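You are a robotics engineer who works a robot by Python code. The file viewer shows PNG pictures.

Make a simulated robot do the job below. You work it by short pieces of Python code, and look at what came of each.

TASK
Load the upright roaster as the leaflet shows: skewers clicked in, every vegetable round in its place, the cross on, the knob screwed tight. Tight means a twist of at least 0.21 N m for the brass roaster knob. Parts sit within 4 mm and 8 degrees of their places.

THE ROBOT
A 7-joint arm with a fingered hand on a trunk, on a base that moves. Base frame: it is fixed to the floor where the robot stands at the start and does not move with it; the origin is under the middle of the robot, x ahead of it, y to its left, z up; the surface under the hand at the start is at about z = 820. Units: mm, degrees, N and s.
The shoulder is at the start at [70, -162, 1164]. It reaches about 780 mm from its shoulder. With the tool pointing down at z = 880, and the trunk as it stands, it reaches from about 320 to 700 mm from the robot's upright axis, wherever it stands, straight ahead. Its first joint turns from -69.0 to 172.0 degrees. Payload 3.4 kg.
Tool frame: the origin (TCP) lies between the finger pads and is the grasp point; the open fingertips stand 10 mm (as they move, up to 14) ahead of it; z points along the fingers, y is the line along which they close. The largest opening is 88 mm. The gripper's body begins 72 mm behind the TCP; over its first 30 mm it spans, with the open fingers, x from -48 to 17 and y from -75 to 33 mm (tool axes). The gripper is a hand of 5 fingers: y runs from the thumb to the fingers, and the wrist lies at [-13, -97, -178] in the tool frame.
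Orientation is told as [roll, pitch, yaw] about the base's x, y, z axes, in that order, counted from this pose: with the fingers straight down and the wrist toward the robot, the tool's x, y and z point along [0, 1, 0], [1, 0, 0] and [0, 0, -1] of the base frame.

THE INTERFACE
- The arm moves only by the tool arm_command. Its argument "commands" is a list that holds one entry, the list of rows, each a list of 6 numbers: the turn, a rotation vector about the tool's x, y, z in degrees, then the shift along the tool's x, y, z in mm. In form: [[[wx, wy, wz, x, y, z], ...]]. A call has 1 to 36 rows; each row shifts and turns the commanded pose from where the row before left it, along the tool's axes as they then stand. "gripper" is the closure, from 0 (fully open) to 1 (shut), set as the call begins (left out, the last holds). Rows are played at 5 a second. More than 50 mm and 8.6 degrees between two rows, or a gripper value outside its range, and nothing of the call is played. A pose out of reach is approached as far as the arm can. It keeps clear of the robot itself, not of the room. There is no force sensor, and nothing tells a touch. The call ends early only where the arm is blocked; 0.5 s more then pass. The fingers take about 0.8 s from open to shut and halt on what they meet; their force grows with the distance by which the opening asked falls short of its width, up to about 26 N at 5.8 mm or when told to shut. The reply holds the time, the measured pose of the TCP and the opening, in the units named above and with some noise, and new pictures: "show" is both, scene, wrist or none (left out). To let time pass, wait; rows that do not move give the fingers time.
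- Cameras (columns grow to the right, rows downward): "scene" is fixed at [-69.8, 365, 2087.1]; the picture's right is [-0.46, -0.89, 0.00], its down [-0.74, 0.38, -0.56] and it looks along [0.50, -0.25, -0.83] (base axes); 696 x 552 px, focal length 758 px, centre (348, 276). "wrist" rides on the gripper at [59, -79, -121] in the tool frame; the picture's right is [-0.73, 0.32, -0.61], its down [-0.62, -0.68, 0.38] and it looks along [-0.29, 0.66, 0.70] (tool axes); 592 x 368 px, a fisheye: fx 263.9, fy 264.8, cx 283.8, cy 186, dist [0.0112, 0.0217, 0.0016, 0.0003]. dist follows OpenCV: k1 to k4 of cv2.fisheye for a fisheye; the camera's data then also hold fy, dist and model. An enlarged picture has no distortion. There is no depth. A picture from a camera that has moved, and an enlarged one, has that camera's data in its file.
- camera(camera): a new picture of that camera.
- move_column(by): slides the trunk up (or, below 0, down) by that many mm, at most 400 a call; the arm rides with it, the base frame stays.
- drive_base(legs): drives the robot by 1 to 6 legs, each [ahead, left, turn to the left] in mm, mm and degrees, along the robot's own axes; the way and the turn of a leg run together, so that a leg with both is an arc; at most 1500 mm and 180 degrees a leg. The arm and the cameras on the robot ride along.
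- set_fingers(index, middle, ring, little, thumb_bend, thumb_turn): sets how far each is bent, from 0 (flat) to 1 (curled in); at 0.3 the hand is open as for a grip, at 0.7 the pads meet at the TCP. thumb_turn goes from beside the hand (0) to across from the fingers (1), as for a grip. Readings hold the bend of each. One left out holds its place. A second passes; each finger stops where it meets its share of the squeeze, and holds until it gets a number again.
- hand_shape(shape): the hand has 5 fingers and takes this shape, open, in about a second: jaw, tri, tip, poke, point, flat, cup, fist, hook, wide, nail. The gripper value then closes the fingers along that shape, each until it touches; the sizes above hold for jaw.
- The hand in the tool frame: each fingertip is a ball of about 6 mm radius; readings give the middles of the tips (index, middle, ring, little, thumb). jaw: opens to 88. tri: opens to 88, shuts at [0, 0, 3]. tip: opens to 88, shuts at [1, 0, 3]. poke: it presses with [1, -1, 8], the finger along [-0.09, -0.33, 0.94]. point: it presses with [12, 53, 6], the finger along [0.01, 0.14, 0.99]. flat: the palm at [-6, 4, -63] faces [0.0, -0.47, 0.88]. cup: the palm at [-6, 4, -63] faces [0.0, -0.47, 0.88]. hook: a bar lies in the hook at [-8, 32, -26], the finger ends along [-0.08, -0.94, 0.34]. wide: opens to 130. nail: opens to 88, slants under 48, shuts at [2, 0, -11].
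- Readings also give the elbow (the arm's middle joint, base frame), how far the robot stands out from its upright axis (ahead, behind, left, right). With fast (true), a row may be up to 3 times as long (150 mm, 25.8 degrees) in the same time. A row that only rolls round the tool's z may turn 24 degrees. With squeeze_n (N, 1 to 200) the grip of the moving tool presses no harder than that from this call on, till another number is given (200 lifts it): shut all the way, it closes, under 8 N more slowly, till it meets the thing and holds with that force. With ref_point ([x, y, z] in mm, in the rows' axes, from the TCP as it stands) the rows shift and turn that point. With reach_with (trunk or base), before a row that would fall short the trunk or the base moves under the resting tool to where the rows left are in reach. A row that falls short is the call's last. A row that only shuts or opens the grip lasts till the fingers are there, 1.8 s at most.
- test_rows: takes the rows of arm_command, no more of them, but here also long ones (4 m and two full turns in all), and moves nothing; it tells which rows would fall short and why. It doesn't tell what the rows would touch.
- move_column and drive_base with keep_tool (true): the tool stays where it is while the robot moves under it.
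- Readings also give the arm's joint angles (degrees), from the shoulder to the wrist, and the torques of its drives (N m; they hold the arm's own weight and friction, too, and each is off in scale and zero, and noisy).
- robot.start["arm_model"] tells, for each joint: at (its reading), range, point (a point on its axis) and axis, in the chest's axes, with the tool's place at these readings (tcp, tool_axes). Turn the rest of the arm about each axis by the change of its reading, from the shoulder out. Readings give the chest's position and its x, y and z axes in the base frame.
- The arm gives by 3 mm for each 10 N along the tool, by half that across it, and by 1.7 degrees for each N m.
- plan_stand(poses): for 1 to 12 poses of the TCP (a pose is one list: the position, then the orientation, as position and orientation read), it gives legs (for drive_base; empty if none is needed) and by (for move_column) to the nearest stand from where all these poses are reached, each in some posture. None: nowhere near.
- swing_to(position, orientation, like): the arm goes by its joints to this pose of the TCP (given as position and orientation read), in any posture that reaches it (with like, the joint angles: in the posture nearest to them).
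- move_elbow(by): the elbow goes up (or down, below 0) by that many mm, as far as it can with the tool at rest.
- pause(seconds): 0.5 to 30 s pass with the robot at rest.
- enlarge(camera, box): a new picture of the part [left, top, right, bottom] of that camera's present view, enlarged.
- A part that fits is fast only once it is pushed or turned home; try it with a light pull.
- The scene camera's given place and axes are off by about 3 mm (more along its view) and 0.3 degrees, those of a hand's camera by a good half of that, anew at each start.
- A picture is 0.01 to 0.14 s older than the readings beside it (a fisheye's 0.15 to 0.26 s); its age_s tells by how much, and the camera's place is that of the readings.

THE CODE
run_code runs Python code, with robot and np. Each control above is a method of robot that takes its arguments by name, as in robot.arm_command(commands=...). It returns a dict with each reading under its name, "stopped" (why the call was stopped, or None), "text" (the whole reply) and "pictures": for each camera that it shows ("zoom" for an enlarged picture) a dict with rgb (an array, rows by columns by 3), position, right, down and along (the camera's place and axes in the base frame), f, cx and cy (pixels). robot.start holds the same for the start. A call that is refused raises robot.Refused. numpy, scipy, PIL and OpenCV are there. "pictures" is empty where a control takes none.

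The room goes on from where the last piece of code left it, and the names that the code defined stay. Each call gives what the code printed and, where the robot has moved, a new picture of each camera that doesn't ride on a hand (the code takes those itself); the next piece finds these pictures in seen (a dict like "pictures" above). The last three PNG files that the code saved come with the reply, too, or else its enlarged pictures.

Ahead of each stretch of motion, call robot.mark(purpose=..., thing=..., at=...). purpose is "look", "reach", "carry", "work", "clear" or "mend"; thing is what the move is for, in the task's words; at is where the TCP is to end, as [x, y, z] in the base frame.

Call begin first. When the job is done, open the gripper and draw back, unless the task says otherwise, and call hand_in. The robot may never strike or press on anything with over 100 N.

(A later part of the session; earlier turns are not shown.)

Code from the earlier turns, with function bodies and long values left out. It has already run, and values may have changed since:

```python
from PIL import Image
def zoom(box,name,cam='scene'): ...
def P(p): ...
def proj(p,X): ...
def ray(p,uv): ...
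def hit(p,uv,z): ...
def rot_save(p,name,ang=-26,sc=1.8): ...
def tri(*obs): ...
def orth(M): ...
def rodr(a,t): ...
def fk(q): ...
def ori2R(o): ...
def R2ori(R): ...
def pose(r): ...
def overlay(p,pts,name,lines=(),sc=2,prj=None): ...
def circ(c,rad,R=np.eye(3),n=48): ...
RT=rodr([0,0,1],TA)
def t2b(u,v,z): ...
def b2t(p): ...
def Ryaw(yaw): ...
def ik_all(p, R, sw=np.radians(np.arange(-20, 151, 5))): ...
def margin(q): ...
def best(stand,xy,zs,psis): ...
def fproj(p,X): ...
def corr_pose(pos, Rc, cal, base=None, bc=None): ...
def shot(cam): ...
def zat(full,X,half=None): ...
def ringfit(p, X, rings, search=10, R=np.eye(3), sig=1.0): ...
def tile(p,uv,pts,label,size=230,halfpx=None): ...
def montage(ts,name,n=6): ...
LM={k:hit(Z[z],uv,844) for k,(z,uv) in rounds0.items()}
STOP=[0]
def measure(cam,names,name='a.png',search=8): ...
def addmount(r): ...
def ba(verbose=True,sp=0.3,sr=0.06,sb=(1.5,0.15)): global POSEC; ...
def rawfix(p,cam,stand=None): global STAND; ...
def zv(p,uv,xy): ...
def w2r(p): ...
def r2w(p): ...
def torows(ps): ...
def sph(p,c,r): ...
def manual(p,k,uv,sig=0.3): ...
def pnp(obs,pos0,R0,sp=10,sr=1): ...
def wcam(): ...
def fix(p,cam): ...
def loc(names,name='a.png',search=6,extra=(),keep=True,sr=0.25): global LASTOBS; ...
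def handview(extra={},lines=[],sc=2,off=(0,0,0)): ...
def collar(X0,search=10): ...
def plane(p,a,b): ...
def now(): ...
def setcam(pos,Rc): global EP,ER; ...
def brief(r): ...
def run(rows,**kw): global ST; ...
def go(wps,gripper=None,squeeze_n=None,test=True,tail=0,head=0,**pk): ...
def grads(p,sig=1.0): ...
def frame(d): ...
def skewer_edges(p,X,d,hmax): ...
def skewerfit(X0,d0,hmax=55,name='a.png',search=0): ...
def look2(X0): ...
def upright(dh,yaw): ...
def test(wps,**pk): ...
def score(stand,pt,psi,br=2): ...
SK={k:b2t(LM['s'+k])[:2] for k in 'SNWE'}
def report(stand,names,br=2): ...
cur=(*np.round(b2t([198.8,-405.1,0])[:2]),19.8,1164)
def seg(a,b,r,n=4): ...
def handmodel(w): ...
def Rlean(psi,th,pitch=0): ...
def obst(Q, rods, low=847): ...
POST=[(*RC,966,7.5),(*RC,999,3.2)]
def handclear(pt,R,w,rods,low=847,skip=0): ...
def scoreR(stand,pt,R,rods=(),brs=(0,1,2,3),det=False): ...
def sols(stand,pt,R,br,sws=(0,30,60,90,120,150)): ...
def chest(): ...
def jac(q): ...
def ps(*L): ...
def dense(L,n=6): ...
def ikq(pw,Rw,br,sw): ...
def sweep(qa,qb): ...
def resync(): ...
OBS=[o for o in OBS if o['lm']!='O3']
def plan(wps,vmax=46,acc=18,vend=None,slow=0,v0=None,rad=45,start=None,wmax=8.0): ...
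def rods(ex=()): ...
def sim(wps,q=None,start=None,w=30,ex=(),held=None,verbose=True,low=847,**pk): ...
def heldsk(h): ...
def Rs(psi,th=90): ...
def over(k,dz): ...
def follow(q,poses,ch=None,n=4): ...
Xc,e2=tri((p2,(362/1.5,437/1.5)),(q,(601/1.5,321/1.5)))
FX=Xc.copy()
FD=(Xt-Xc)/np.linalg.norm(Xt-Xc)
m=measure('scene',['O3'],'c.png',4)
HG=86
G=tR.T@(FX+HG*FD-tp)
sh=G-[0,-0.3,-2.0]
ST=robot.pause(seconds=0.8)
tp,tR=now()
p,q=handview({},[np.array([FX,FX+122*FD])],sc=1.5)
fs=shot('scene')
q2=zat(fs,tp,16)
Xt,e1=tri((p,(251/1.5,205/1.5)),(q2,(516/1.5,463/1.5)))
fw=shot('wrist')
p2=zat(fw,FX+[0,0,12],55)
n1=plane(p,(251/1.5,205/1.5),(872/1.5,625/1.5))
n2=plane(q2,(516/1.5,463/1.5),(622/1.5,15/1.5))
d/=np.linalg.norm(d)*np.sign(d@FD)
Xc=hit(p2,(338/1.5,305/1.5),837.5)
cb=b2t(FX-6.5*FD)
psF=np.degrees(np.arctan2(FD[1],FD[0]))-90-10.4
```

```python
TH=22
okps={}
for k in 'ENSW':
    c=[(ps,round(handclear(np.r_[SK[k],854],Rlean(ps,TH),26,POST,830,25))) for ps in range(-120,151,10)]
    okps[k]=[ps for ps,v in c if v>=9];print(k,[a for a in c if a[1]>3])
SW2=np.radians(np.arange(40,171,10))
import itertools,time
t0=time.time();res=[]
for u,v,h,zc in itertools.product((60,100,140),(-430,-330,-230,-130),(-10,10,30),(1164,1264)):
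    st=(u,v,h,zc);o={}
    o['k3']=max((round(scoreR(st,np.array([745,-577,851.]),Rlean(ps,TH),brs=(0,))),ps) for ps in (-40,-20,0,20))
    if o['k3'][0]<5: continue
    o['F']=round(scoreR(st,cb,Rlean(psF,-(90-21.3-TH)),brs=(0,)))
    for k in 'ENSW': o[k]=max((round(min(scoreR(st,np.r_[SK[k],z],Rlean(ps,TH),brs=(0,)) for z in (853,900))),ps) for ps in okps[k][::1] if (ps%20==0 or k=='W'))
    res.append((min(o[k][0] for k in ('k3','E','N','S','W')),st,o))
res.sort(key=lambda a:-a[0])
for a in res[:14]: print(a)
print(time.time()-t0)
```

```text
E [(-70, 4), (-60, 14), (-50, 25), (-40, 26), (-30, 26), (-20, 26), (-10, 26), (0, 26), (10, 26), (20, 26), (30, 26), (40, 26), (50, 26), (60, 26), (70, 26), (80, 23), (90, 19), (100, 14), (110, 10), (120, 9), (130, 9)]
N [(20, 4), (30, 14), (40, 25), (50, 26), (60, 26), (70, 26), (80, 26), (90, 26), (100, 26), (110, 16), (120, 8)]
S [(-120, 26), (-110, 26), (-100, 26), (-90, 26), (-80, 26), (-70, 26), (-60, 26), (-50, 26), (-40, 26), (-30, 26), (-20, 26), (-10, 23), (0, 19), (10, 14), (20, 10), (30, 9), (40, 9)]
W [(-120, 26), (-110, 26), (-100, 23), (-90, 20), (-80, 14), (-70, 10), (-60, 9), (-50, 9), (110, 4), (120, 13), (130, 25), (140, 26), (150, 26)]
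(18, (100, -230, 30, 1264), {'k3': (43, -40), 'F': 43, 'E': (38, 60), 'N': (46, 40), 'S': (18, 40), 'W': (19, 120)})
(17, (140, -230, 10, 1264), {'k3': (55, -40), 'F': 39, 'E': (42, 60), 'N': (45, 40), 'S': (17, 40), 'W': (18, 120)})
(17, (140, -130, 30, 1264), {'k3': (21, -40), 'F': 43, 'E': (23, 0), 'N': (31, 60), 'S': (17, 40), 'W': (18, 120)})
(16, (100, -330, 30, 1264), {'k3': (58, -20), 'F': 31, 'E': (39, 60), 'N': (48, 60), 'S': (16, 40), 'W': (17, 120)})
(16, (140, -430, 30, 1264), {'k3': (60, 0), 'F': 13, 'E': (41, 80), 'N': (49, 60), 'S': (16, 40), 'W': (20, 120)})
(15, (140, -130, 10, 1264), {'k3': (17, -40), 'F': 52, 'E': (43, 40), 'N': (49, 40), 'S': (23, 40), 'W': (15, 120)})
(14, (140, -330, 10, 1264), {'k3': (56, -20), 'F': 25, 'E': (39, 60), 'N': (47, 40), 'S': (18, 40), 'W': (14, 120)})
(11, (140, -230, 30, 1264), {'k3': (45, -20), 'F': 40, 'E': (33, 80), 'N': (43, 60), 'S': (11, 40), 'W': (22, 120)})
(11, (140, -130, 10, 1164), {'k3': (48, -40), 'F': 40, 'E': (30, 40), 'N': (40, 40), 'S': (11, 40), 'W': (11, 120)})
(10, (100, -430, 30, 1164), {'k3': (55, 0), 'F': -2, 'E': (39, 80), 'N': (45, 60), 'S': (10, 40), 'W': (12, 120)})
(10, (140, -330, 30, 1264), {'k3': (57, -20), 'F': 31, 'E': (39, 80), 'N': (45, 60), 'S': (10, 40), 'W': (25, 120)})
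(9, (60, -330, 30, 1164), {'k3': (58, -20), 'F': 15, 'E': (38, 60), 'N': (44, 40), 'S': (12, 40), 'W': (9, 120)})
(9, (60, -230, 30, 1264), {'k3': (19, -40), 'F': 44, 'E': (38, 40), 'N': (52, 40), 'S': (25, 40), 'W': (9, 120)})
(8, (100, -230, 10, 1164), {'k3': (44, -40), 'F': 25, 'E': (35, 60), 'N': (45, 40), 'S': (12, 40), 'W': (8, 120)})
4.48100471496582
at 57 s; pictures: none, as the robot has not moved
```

```python
for st in [(122,-434,20,1264),(122,-434,20,1300),(122,-434,30,1280),(125,-370,30,1280)]:
    print(st,'F',scoreR(st,cb,Rlean(psF,-(90-21.3-TH)),brs=(0,),det=True))
    for k,pss in (('E',(20,40,60)),('S',(-20,0,10,20,30)),('N',(40,60,80,90)),('W',(115,120,125,130))):
        print('  ',k,[(ps,round(min(scoreR(st,np.r_[SK[k],z],Rlean(ps,TH),brs=(0,)) for z in (853,900)))) for ps in pss])
for k,pl,pss in (('S','E',(-10,0,10,20)),('N','EWS',(60,70,80,90)),('W','ES',(115,120,125,130)),('W','E',(120,)),('S','EW',(0,10,20)),('N','WS',(40,60)),('E','WSN',(20,40,60))):
    print(k,pl,[(ps,round(handclear(np.r_[SK[k],854],Rlean(ps,TH),26,POST+[(*SK[j],981,3.2) for j in pl],830,25))) for ps in pss])
```

```text
(122, -434, 20, 1264) F (12, 0, array([  5.,  27., -27.,  99., -27., -69.,  14.]))
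   E [(20, 24), (40, 31), (60, 41)]
   S [(-20, -1), (0, 1), (10, 9), (20, 17), (30, 22)]
   N [(40, 49), (60, 48), (80, 30), (90, 15)]
   W [(115, -99), (120, -99), (125, -99), (130, -99)]
(122, -434, 20, 1300) F (17, 0, array([  5.,  25., -29.,  91., -31., -64.,  19.]))
   E [(20, 30), (40, 37), (60, 46)]
   S [(-20, -2), (0, 3), (10, 9), (20, 18), (30, 28)]
   N [(40, 53), (60, 45), (80, 16), (90, 1)]
   W [(115, -99), (120, -99), (125, -99), (130, -99)]
(122, -434, 30, 1280) F (16, 0, array([ -6.,  26., -12., 101., -30., -65.,  14.]))
   E [(20, 22), (40, 28), (60, 37)]
   S [(-20, -4), (0, -3), (10, 4), (20, 13), (30, 19)]
   N [(40, 47), (60, 50), (80, 37), (90, 28)]
   W [(115, 14), (120, 8), (125, 2), (130, -99)]
(125, -370, 30, 1280) F (27, 0, array([-15.,  23.,   4., 102., -26., -54.,   5.]))
   E [(20, 19), (40, 26), (60, 35)]
   S [(-20, -10), (0, 1), (10, 9), (20, 11), (30, 13)]
   N [(40, 42), (60, 53), (80, 37), (90, 30)]
   W [(115, 23), (120, 21), (125, 17), (130, 14)]
S E [(-10, 23), (0, 19), (10, 14), (20, 10)]
N EWS [(60, -2), (70, 10), (80, 24), (90, 26)]
W ES [(115, 8), (120, 13), (125, 19), (130, 25)]
W E [(120, 13)]
S EW [(0, 19), (10, 14), (20, 10)]
N WS [(40, 25), (60, 26)]
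E WSN [(20, 26), (40, 26), (60, 26)]
at 57 s; pictures: none, as the robot has not moved
```

```python
robot.mark(purpose='mend',thing='fallen skewer',at=[690,-341,980])
run([[0,0,0,0,0,2.5],[0,0,0,0,0,2]])
run([[0]*6,[0]*6],gripper=0.7,squeeze_n=200)
ST=robot.move_column(by=115);STOP[0]+=1;resync();brief(ST)
ST=robot.drive_base(legs=[[30,57,10]],keep_tool=True);STOP[0]+=1;resync();brief(ST);print(ST['robot x, y, heading'],b2t([*ST['robot x, y, heading'][:2],0]))
loc(['G3','G4','P4','P3','P2','sE','sN','Y3','k1','k2','k3'],search=12)
fw=shot('wrist');p=zat(fw,FX+FD*50,62);Image.fromarray(p['rgb']).resize((1184,1184),Image.BICUBIC).save('b.png')
q=zat(shot('scene'),FX+FD*50,35);Image.fromarray(q['rgb']).resize((1044,828),Image.BICUBIC).save('c.png')
```

```text
t 58.2 stop None read-exp [-0.6 -0.3  0.7] ori [21.7, 0.3, 37.6] w 0.2 q [27.6, 63.6, -42.7, 115.1, 57.4, -48.0, 43.2] tq [6.96, 6.83, 5.06, 2.46, -0.12, 0.64, 0.02] cz 1164.4
t 59.8 stop None read-exp [-0.6 -0.4  0.7] ori [21.7, 0.3, 37.6] w 25.7 q [27.6, 63.6, -42.7, 115.1, 57.4, -48.0, 43.1] tq [7.16, 7.24, 4.96, 2.39, -0.04, 0.53, 0.0] cz 1164.4
t 61.8 stop None read-exp [0. 0. 0.] ori [21.7, 0.3, 37.6] w 25.7 q [27.6, 63.5, -42.5, 115.1, 57.4, -48.2, 43.0] tq [7.76, 7.57, 5.3, 2.72, 0.05, 0.45, 0.04] cz 1279.3
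t 64.1 stop None read-exp [0. 0. 0.] ori [21.8, 0.3, 37.7] w 25.7 q [8.1, 95.7, -44.8, 117.4, 62.6, -13.7, 51.3] tq [4.8, 11.3, 4.42, 1.04, -0.04, 0.56, 0.02] cz 1278.3
[189.9, -342.9, 40.1] [ 124.9 -371.5    0. ]
  n 4 max res 0.13 true tcp [ 691.55 -341.27  976.99] [21.82  0.08 37.56] vs expected [-0.35 -0.9  -2.15] EP [-2.95 -2.37  0.49]
at 64 s; pictures: scene, a.png, b.png, c.png
```

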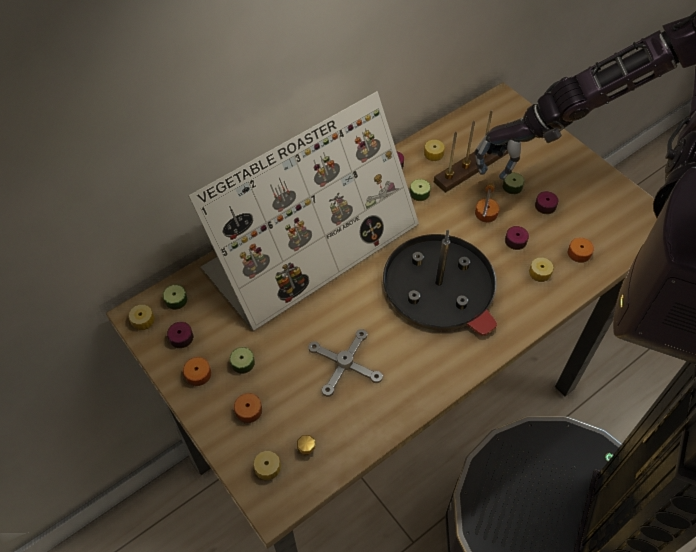

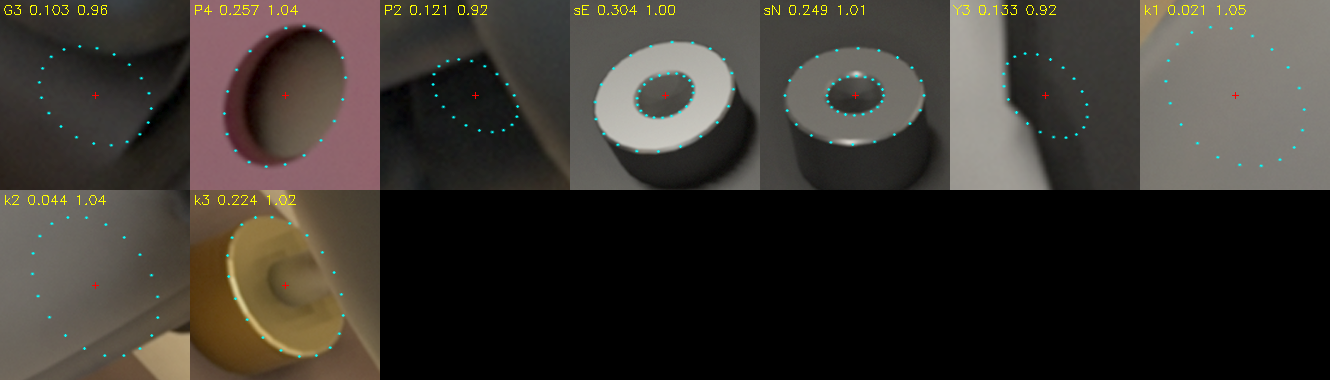

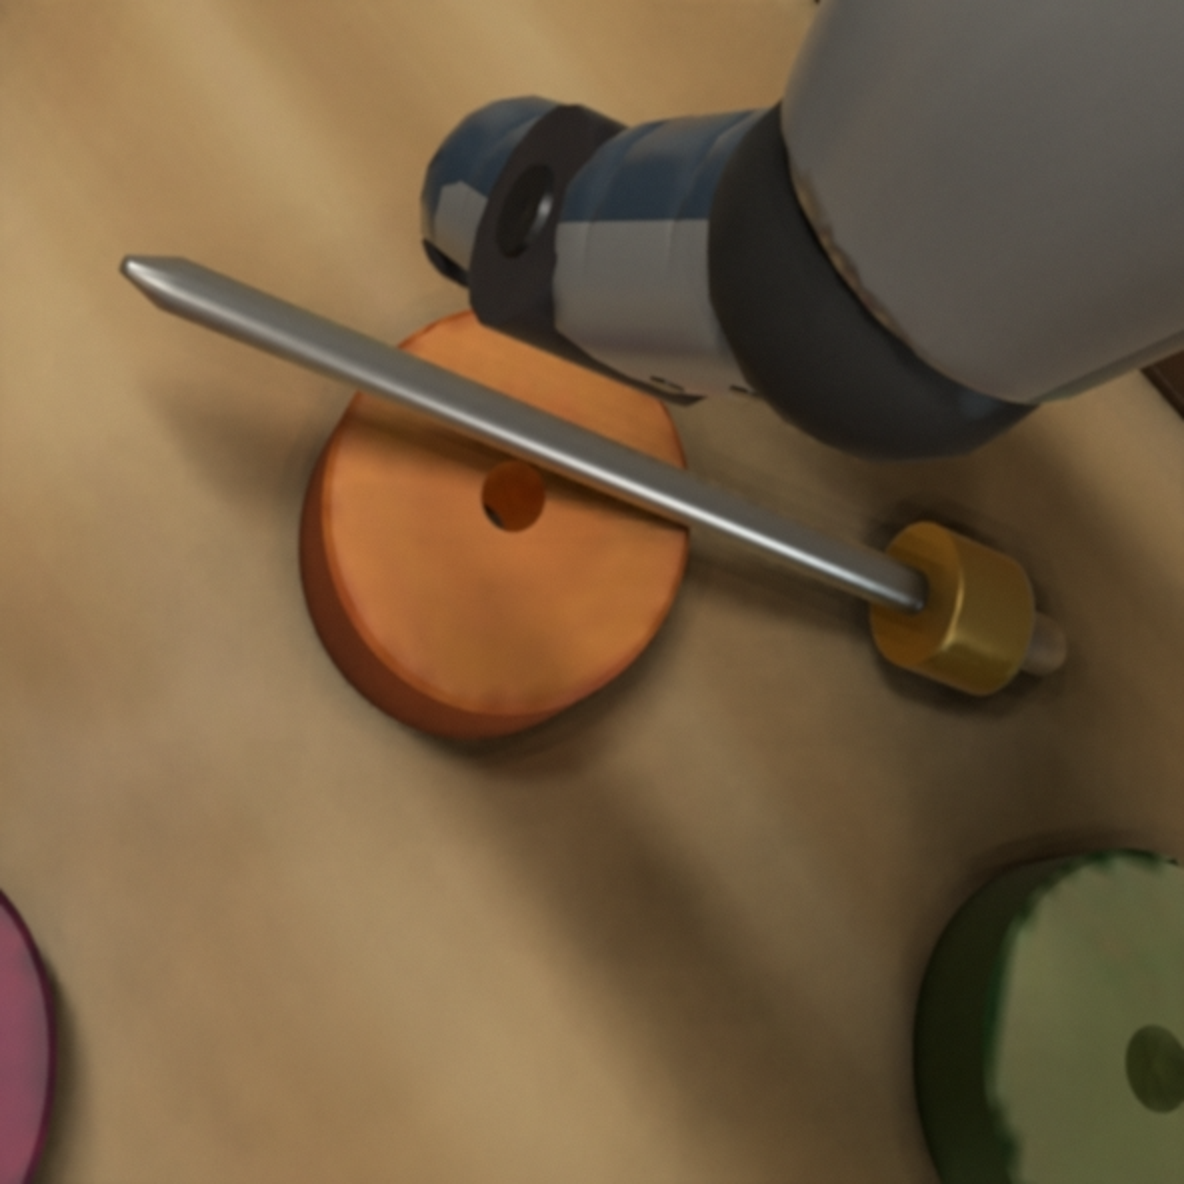

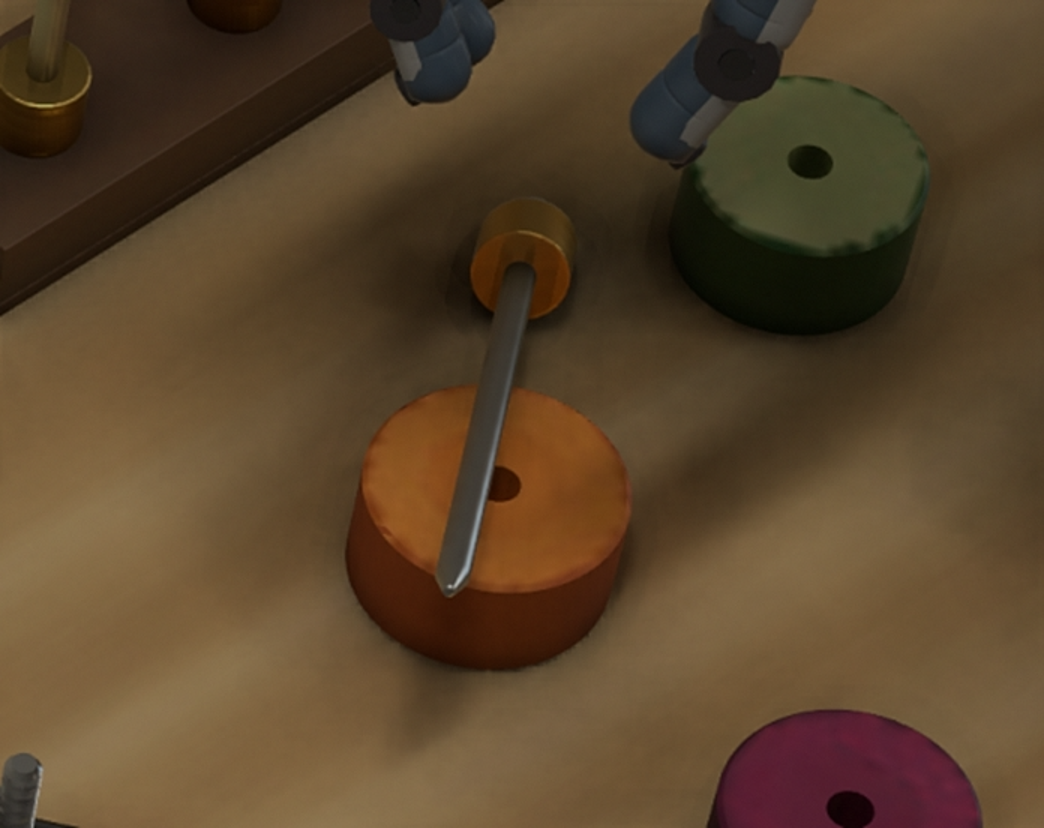

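```python
Xt,e1=tri((p,(126/2,266/2)),(q,(450/1.5,591/1.5)));Xc,e2=tri((p,(910/2,591/2)),(q,(520/1.5,275/1.5)))
print(Xt,e1,Xc,e2,np.linalg.norm(Xt-Xc));FX=Xc.copy();FD=(Xt-Xc)/np.linalg.norm(Xt-Xc)
m=measure('scene',['O3','G4'],'c.png',4)
for k in m: print(m[k]['d'])
LM['O3']=LM['O3']+m['O3']['d'];OBS=[o for o in OBS if o['lm']!='O3']
yawF=np.degrees(np.arctan2(FD[1],FD[0]))-90;el=np.degrees(np.arcsin(FD[2]));TH=23
RF=Rlean(yawF,-(90-el-TH));GC=np.array([0,0,2.6]);TF=FX-6.5*FD-RF@GC;print(yawF,el,RF.T@FD*100,TF)
def detail(T,R,w,ex=()):
    H=handmodel(w);Q=H[:,:3]@R.T+T;out={'table':(Q[:,2]-H[:,3]-822.6).min()}
    for k in LM:
        if k[0] in 'YGPO' and k not in ex:
            dr=np.maximum(0,np.linalg.norm(Q[:,:2]-LM[k][:2],axis=1)-23.5);dz=np.maximum(0,Q[:,2]-846.6);c=(np.hypot(dr,dz)-H[:,3]).min()
            if c<25: out[k]=c
    B=Q@RT;c=(np.sqrt(np.maximum(0,np.abs(B[:,0]-745)-17)**2+np.maximum(0,np.abs(B[:,1]+552)-97)**2+np.maximum(0,B[:,2]-843)**2)-H[:,3]).min();out['rack']=c
    return {k:round(v,1) for k,v in out.items()}
print(detail(TF,RF,30))
up=RF[:,0]*-1
def Rs(psi,th=TH): return Rlean(psi+10.4,th)
def heldc(th=TH):
    d=np.array([np.sin(np.radians(th)),0,-np.cos(np.radians(th))]);return np.array([(*GC,11)]+seg(GC-16*d,GC+128*d,3.3,12))
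def over(k,dz,R): return LM['s'+k]+[0,0,6.5+dz]-R@GC
app=[(TF+[0,0,70]+FD*20,RF,40),(TF+[0,0,22],RF)]
q1,s1=sim(app)
q1,s1=sim([(TF,RF)],q1,s1)
for k,ps_ in (('S',20),('S',30),('E',40)):
    R=Rs(ps_);wp=[(TF+[0,0,40],RF,25),(t2b(590,-470,900),Rs(ps_,0),50)]+([(t2b(495,-370,895),R,40)] if k=='S' else [])+[(over(k,40,R),R,15),(over(k,20,R),R)]
    q2,s2=sim(wp,q1,s1,held=heldc(),vmax=36,acc=12,wmax=8)
```

```text
[ 667.2 -320.7  879.9] [0.03, 0.03] [ 750.1 -397.1  836.4] [0.1, 0.1] 120.89719271727286
[-0.5 -0.4  0. ]
[-0.   0.1 -0. ]
47.300301496982144 21.10759385478924 [ 39.1  -0.  -92.1] [ 753.2 -400.   835.8]
{'table': np.float64(0.1), 'O3': np.float64(14.5), 'G4': np.float64(7.2), 'P4': np.float64(13.5), 'rack': np.float64(32.9)}
rows 12 qend [ 10.  66. -55. 107. -15. -66.  51.] minmargin 11 j6 maxdq 10 elbow [ 435. -694. 1136.] arm clr 128
   hand [77, 75, 72, 69, 66, 64, 63, 61, 55, 35, 10, -2]
rows 2 qend [  9.  63. -56. 103. -18. -64.  52.] minmargin 16 j6 maxdq 2 elbow [ 432. -687. 1122.] arm clr 107
   hand [-14, -24]
rows 16 qend [  6.  50. -52. 128.   1. -58.  88.] minmargin 11 j4 maxdq 7 elbow [ 410. -652. 1067.] arm clr 117
   hand [-14, 7, 20, 25, 30, 34, 38, 41, 42, 40, 38, 37, 36, 15, 9, 9]
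   held [-14, 7, 19, 22, 24, 26, 28, 30, 30, 29, 27, 27, 26, 26, 15, 6]
rows 16 qend [ 10.  54. -54. 126.   9. -49.  79.] minmargin 13 j4 maxdq 7 elbow [ 425. -658. 1084.] arm clr 116
   hand [-14, 6, 20, 25, 30, 34, 38, 41, 41, 40, 38, 37, 31, 10, 7, 7]
   held [-14, 6, 19, 22, 24, 26, 28, 30, 30, 29, 27, 26, 26, 26, 15, 6]
rows 13 qend [ 16.  68. -56. 113.  41. -25.  51.] minmargin 15 j6 maxdq 7 elbow [ 449. -692. 1151.] arm clr 117
   hand [-14, 7, 20, 25, 30, 34, 39, 41, 41, 39, 37, 25, 16]
   held [-14, 7, 20, 22, 24, 27, 29, 30, 30, 28, 27, 15, 6]
at 64 s; pictures: c.png
```

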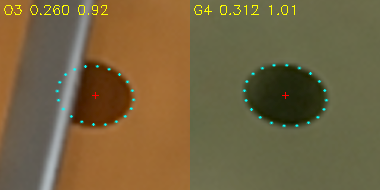

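```python
robot.mark(purpose='mend',thing='fallen skewer',at=[float(a) for a in TF])
go(app,gripper=0.66,vmax=40,acc=14,tail=1)
loc(['G3','G4','P4','P3','P2','sE','sN','Y3','k1','k2','k3'],search=10)
tp,tR=now();print(tR.T@(FX-6.5*FD-tp),tR.T@FD*100,ST['fingertips'])
def skl(X,d): F=frame(d);return [np.array([X-25*d,X+121.5*d]),circ(X,9,F),circ(X-13*d,9,F)]
p,q=handview({},skl(FX,FD),sc=1.5);
```

```text
t 67.7 stop None read-exp [ 0.  -0.1 -0.1] ori [-45.6, 0.0, 47.5] w 29.3 q [8.9, 65.8, -54.2, 107.5, -14.9, -65.7, 50.4] tq [5.22, 8.67, 3.95, 2.28, -0.45, -0.17, 0.0] cz 1278.3
  n 3 max res 0.13 true tcp [ 753.32 -401.02  859.38] [-45.74  -0.06  47.38] vs expected [ 0.11 -1.02  1.53] EP [-2.88 -3.32  2.08]
[17.4  0.7 18.5] [ 39.3   0.2 -91.9] [[8.7, 21.2, 3.7], [-8.3, 20.8, 2.4], [-20.9, -5.0, -47.3], [-29.8, -7.0, -51.7], [-0.3, -20.5, 2.2]]
at 68 s; pictures: scene, a.png, b.png, c.png
```

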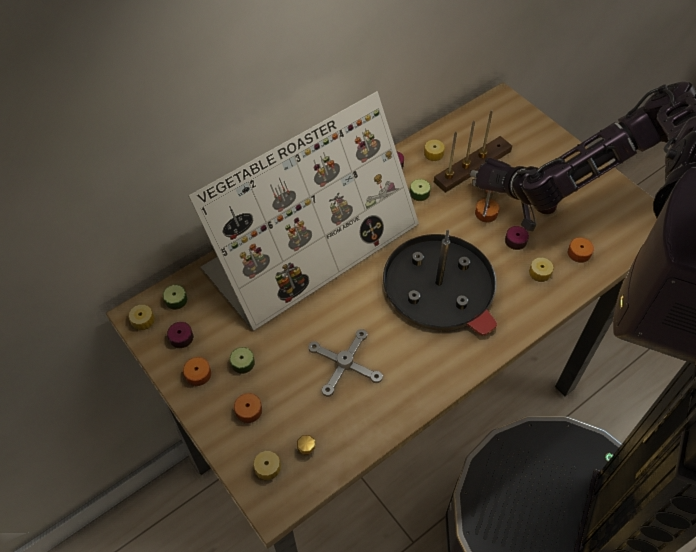

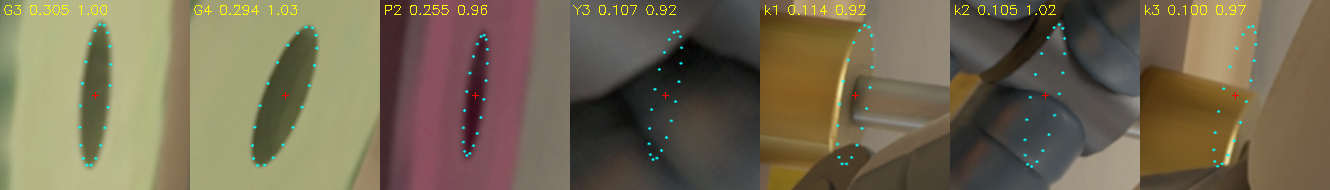

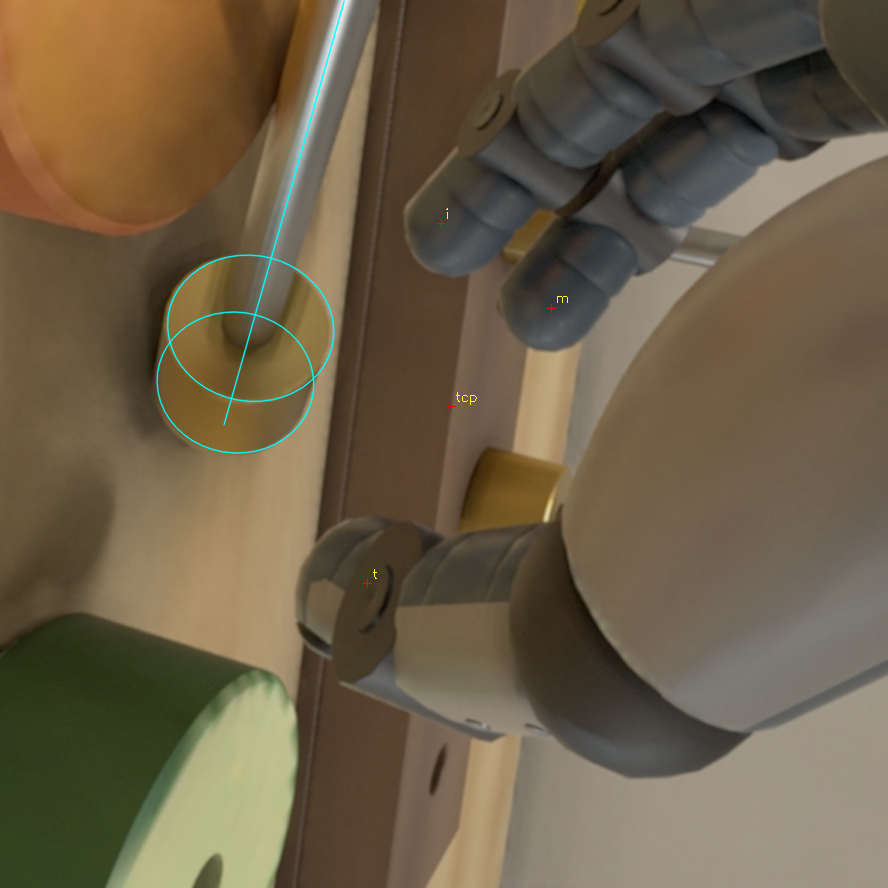

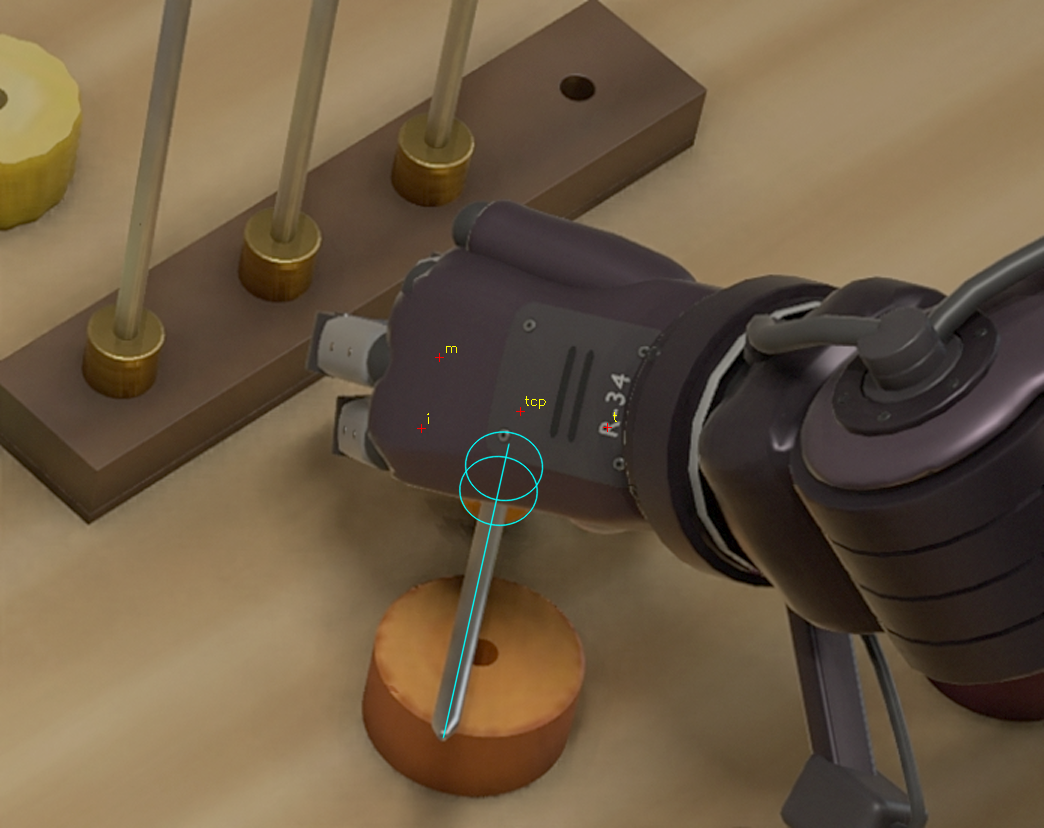

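```python
go([(TF+[0,0,0.4],RF)],vmax=10,acc=6,tail=1)
loc(['G3','G4','P2'],search=5)
tp,tR=now();print(tR.T@(FX-6.5*FD-tp),tR.T@FD*100,ST['fingertips'])
p,q=handview({},skl(FX,FD),sc=1.5);
```

```text
t 68.8 stop None read-exp [-1.   0.4  0.6] ori [-46.3, 0.3, 47.3] w 29.2 q [8.6, 62.2, -54.9, 102.8, -17.7, -64.4, 50.9] tq [3.56, 7.89, 3.15, 1.85, -0.18, -0.06, 0.03] cz 1278.3
  n 2 max res 0.06 true tcp [ 753.56 -399.47  837.5 ] [-46.04   0.3   47.38] vs expected [0.35 0.52 1.25] EP [-1.54 -3.17  2.7 ]
[ 1.1 -0.6  3.8] [ 38.8  -0.1 -92.2] [[7.5, 20.5, 3.4], [-8.3, 20.8, 2.4], [-20.9, -5.0, -47.3], [-29.8, -7.0, -51.7], [-0.3, -20.5, 2.2]]
at 69 s; pictures: scene, a.png, b.png, c.png
```

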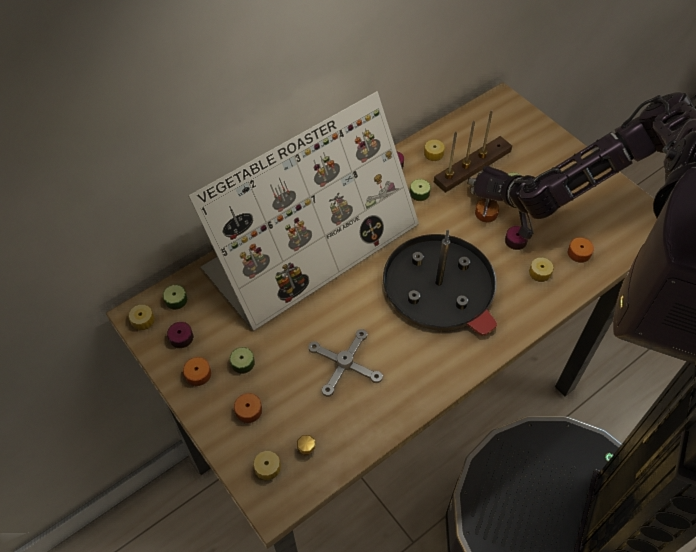

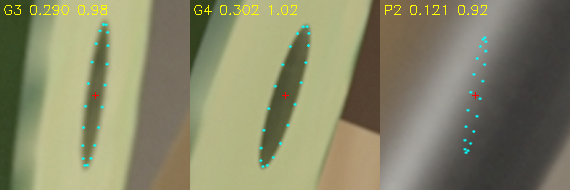

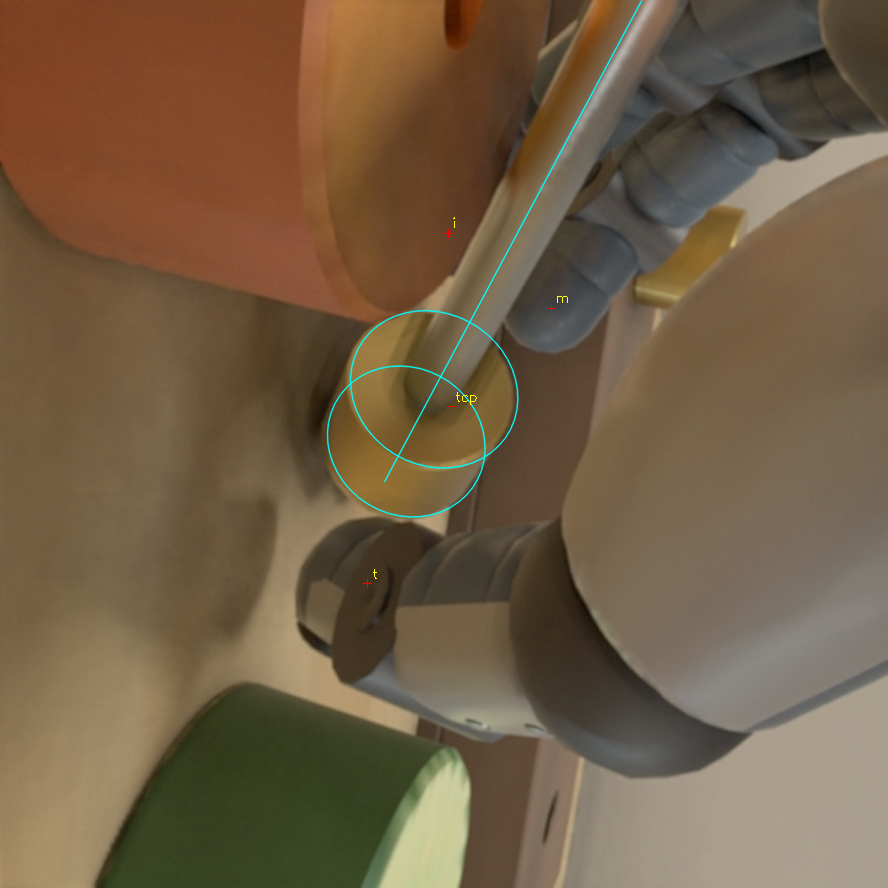

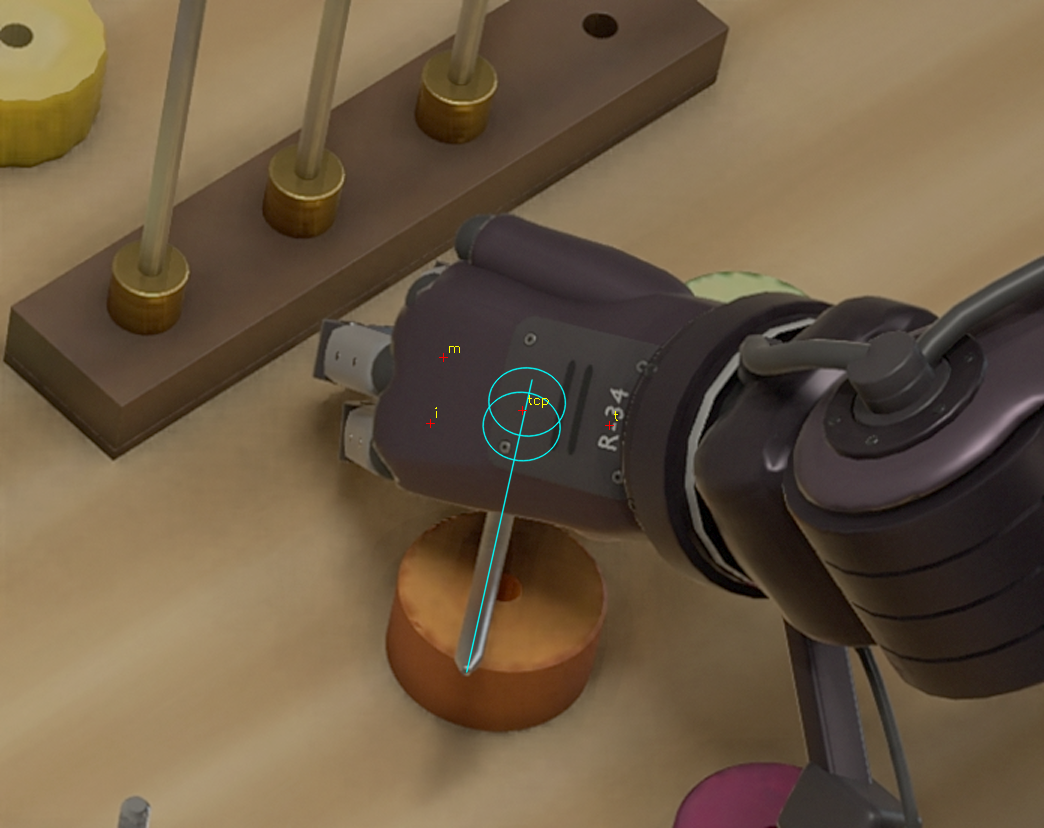

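```python
run([[0,0,0,0.8,0,1.0]])
run([[0]*6,[0]*6],gripper=0.872);print(ST['fingertips'],ST['bend'])
ST=robot.pause(seconds=0.8);print(ST['fingertips'],ST['grip_width'])
loc(['G3','G4','P2'],search=4)
tp,tR=now();print(tR.T@(FX-6.5*FD-tp),tR.T@FD*100)
p,q=handview({},skl(FX,FD),sc=1.5);
```

```text
t 69.4 stop None read-exp [ 0.3 -0.6  0.3] ori [-46.1, 0.1, 47.5] w 29.4 q [8.5, 62.1, -54.8, 102.5, -18.0, -64.1, 51.1] tq [2.44, 7.57, 2.25, 1.27, 0.2, 0.0, 0.03] cz 1279.0
t 70.9 stop None read-exp [ 1.  -1.9  1.4] ori [-46.2, 0.2, 47.5] w 13.3 q [8.5, 62.2, -54.8, 102.5, -18.0, -64.2, 51.1] tq [3.45, 7.83, 2.47, 2.39, 0.14, 0.12, 0.07] cz 1278.9
[[6.8, 14.3, 3.6], [-9.8, 12.2, 3.8], [-20.9, -5.5, -51.3], [-29.8, -7.7, -55.9], [-0.2, -10.0, 1.1]] [0.63, 0.65, 0.98, 1.0, 0.65, 1.0]
[[7.2, 12.9, 3.1], [-7.2, 11.6, 3.6], [-21.4, -3.8, -53.7], [-30.6, -5.2, -58.6], [-0.3, -10.9, 0.5]] 15.4
  n 2 max res 0.01 true tcp [ 754.04 -399.97  835.93] [-46.02   0.24  47.36] vs expected [ 0.36 -0.38 -0.3 ] EP [-2.66 -1.77  1.03]
[ 0.5 -0.6  2.2] [ 38.9  -0.1 -92.1]
at 72 s; pictures: scene, a.png, b.png, c.png
```

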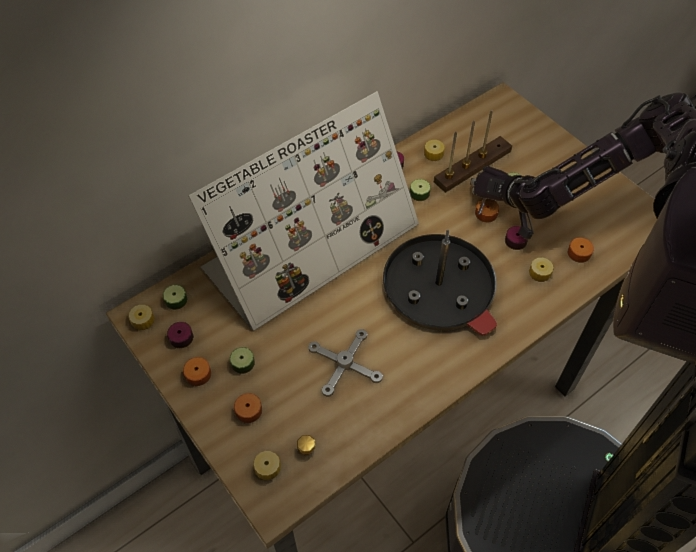

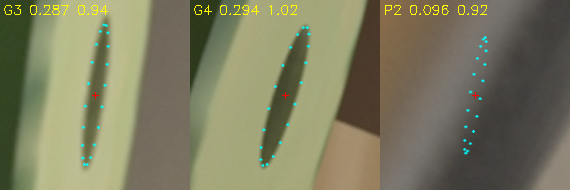

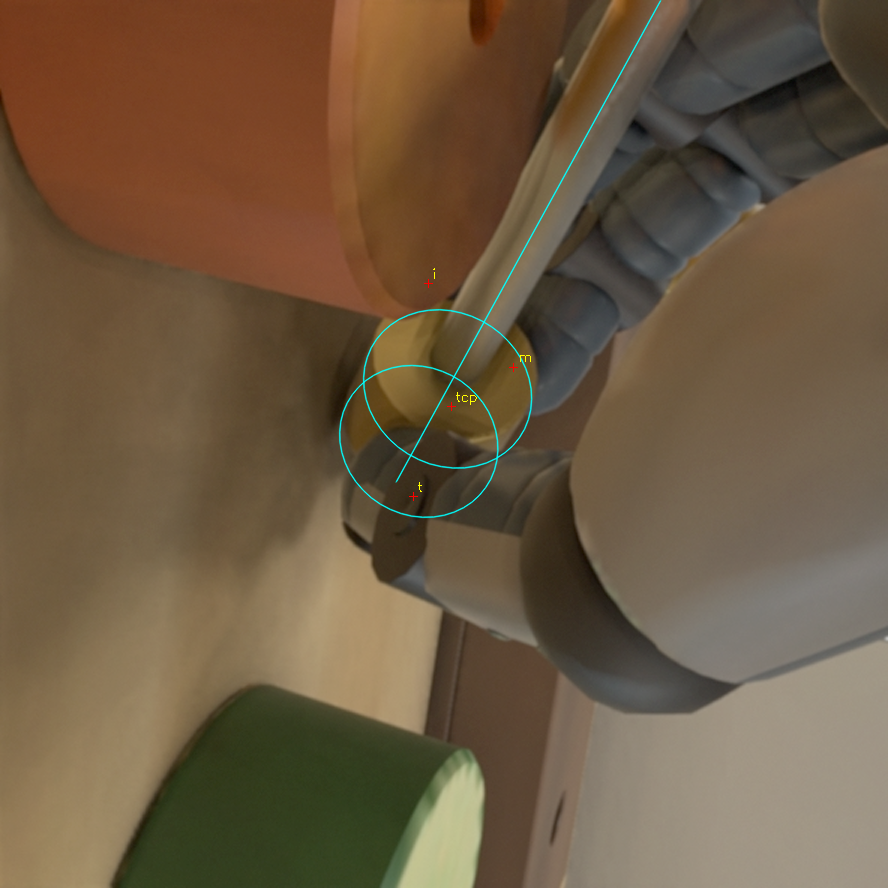

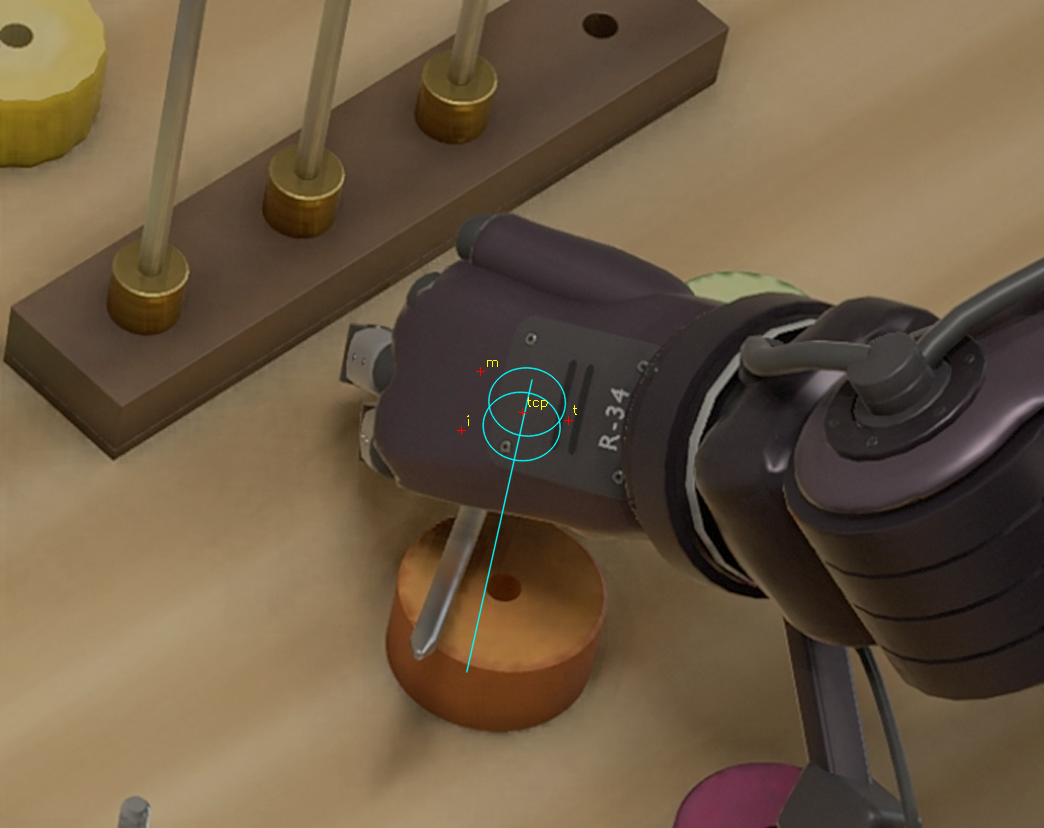

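```python
def inhand(name='b.png'):
    tp,tR=now();fw=shot('wrist');p=fix(robot.enlarge(camera='wrist',box=[190,0,470,280])['pictures']['zoom'],'wrist')
    Image.fromarray(np.clip(255*(p['rgb']/255.)**0.7,0,255).astype(np.uint8)).resize((1184,1184),Image.BICUBIC).save(name);return p
pA=inhand('a.png');sA=(tp,tR)
go([(tp+[0,0,22],None)],vmax=10,acc=6,tail=2);print(ST['fingertips'])
pB=inhand('b.png');tp,tR=now()
q=zat(shot('scene'),tp+FD*60,45);Image.fromarray(q['rgb']).resize((1044,828),Image.BICUBIC).save('c.png')
```

```text
t 73.5 stop None read-exp [-0.5  1.7 -3.2] ori [-46.1, 0.4, 47.4] w 12.9 q [8.7, 64.8, -53.9, 106.9, -15.4, -66.1, 49.5] tq [5.03, 8.65, 3.94, 2.4, -0.55, -0.24, 0.0] cz 1278.1
[[7.2, 12.9, 3.1], [-7.2, 12.2, 3.4], [-22.1, -3.4, -54.6], [-31.1, -3.4, -58.9], [0.1, -11.2, 2.5]]
at 73 s; pictures: scene, a.png, b.png, c.png
```

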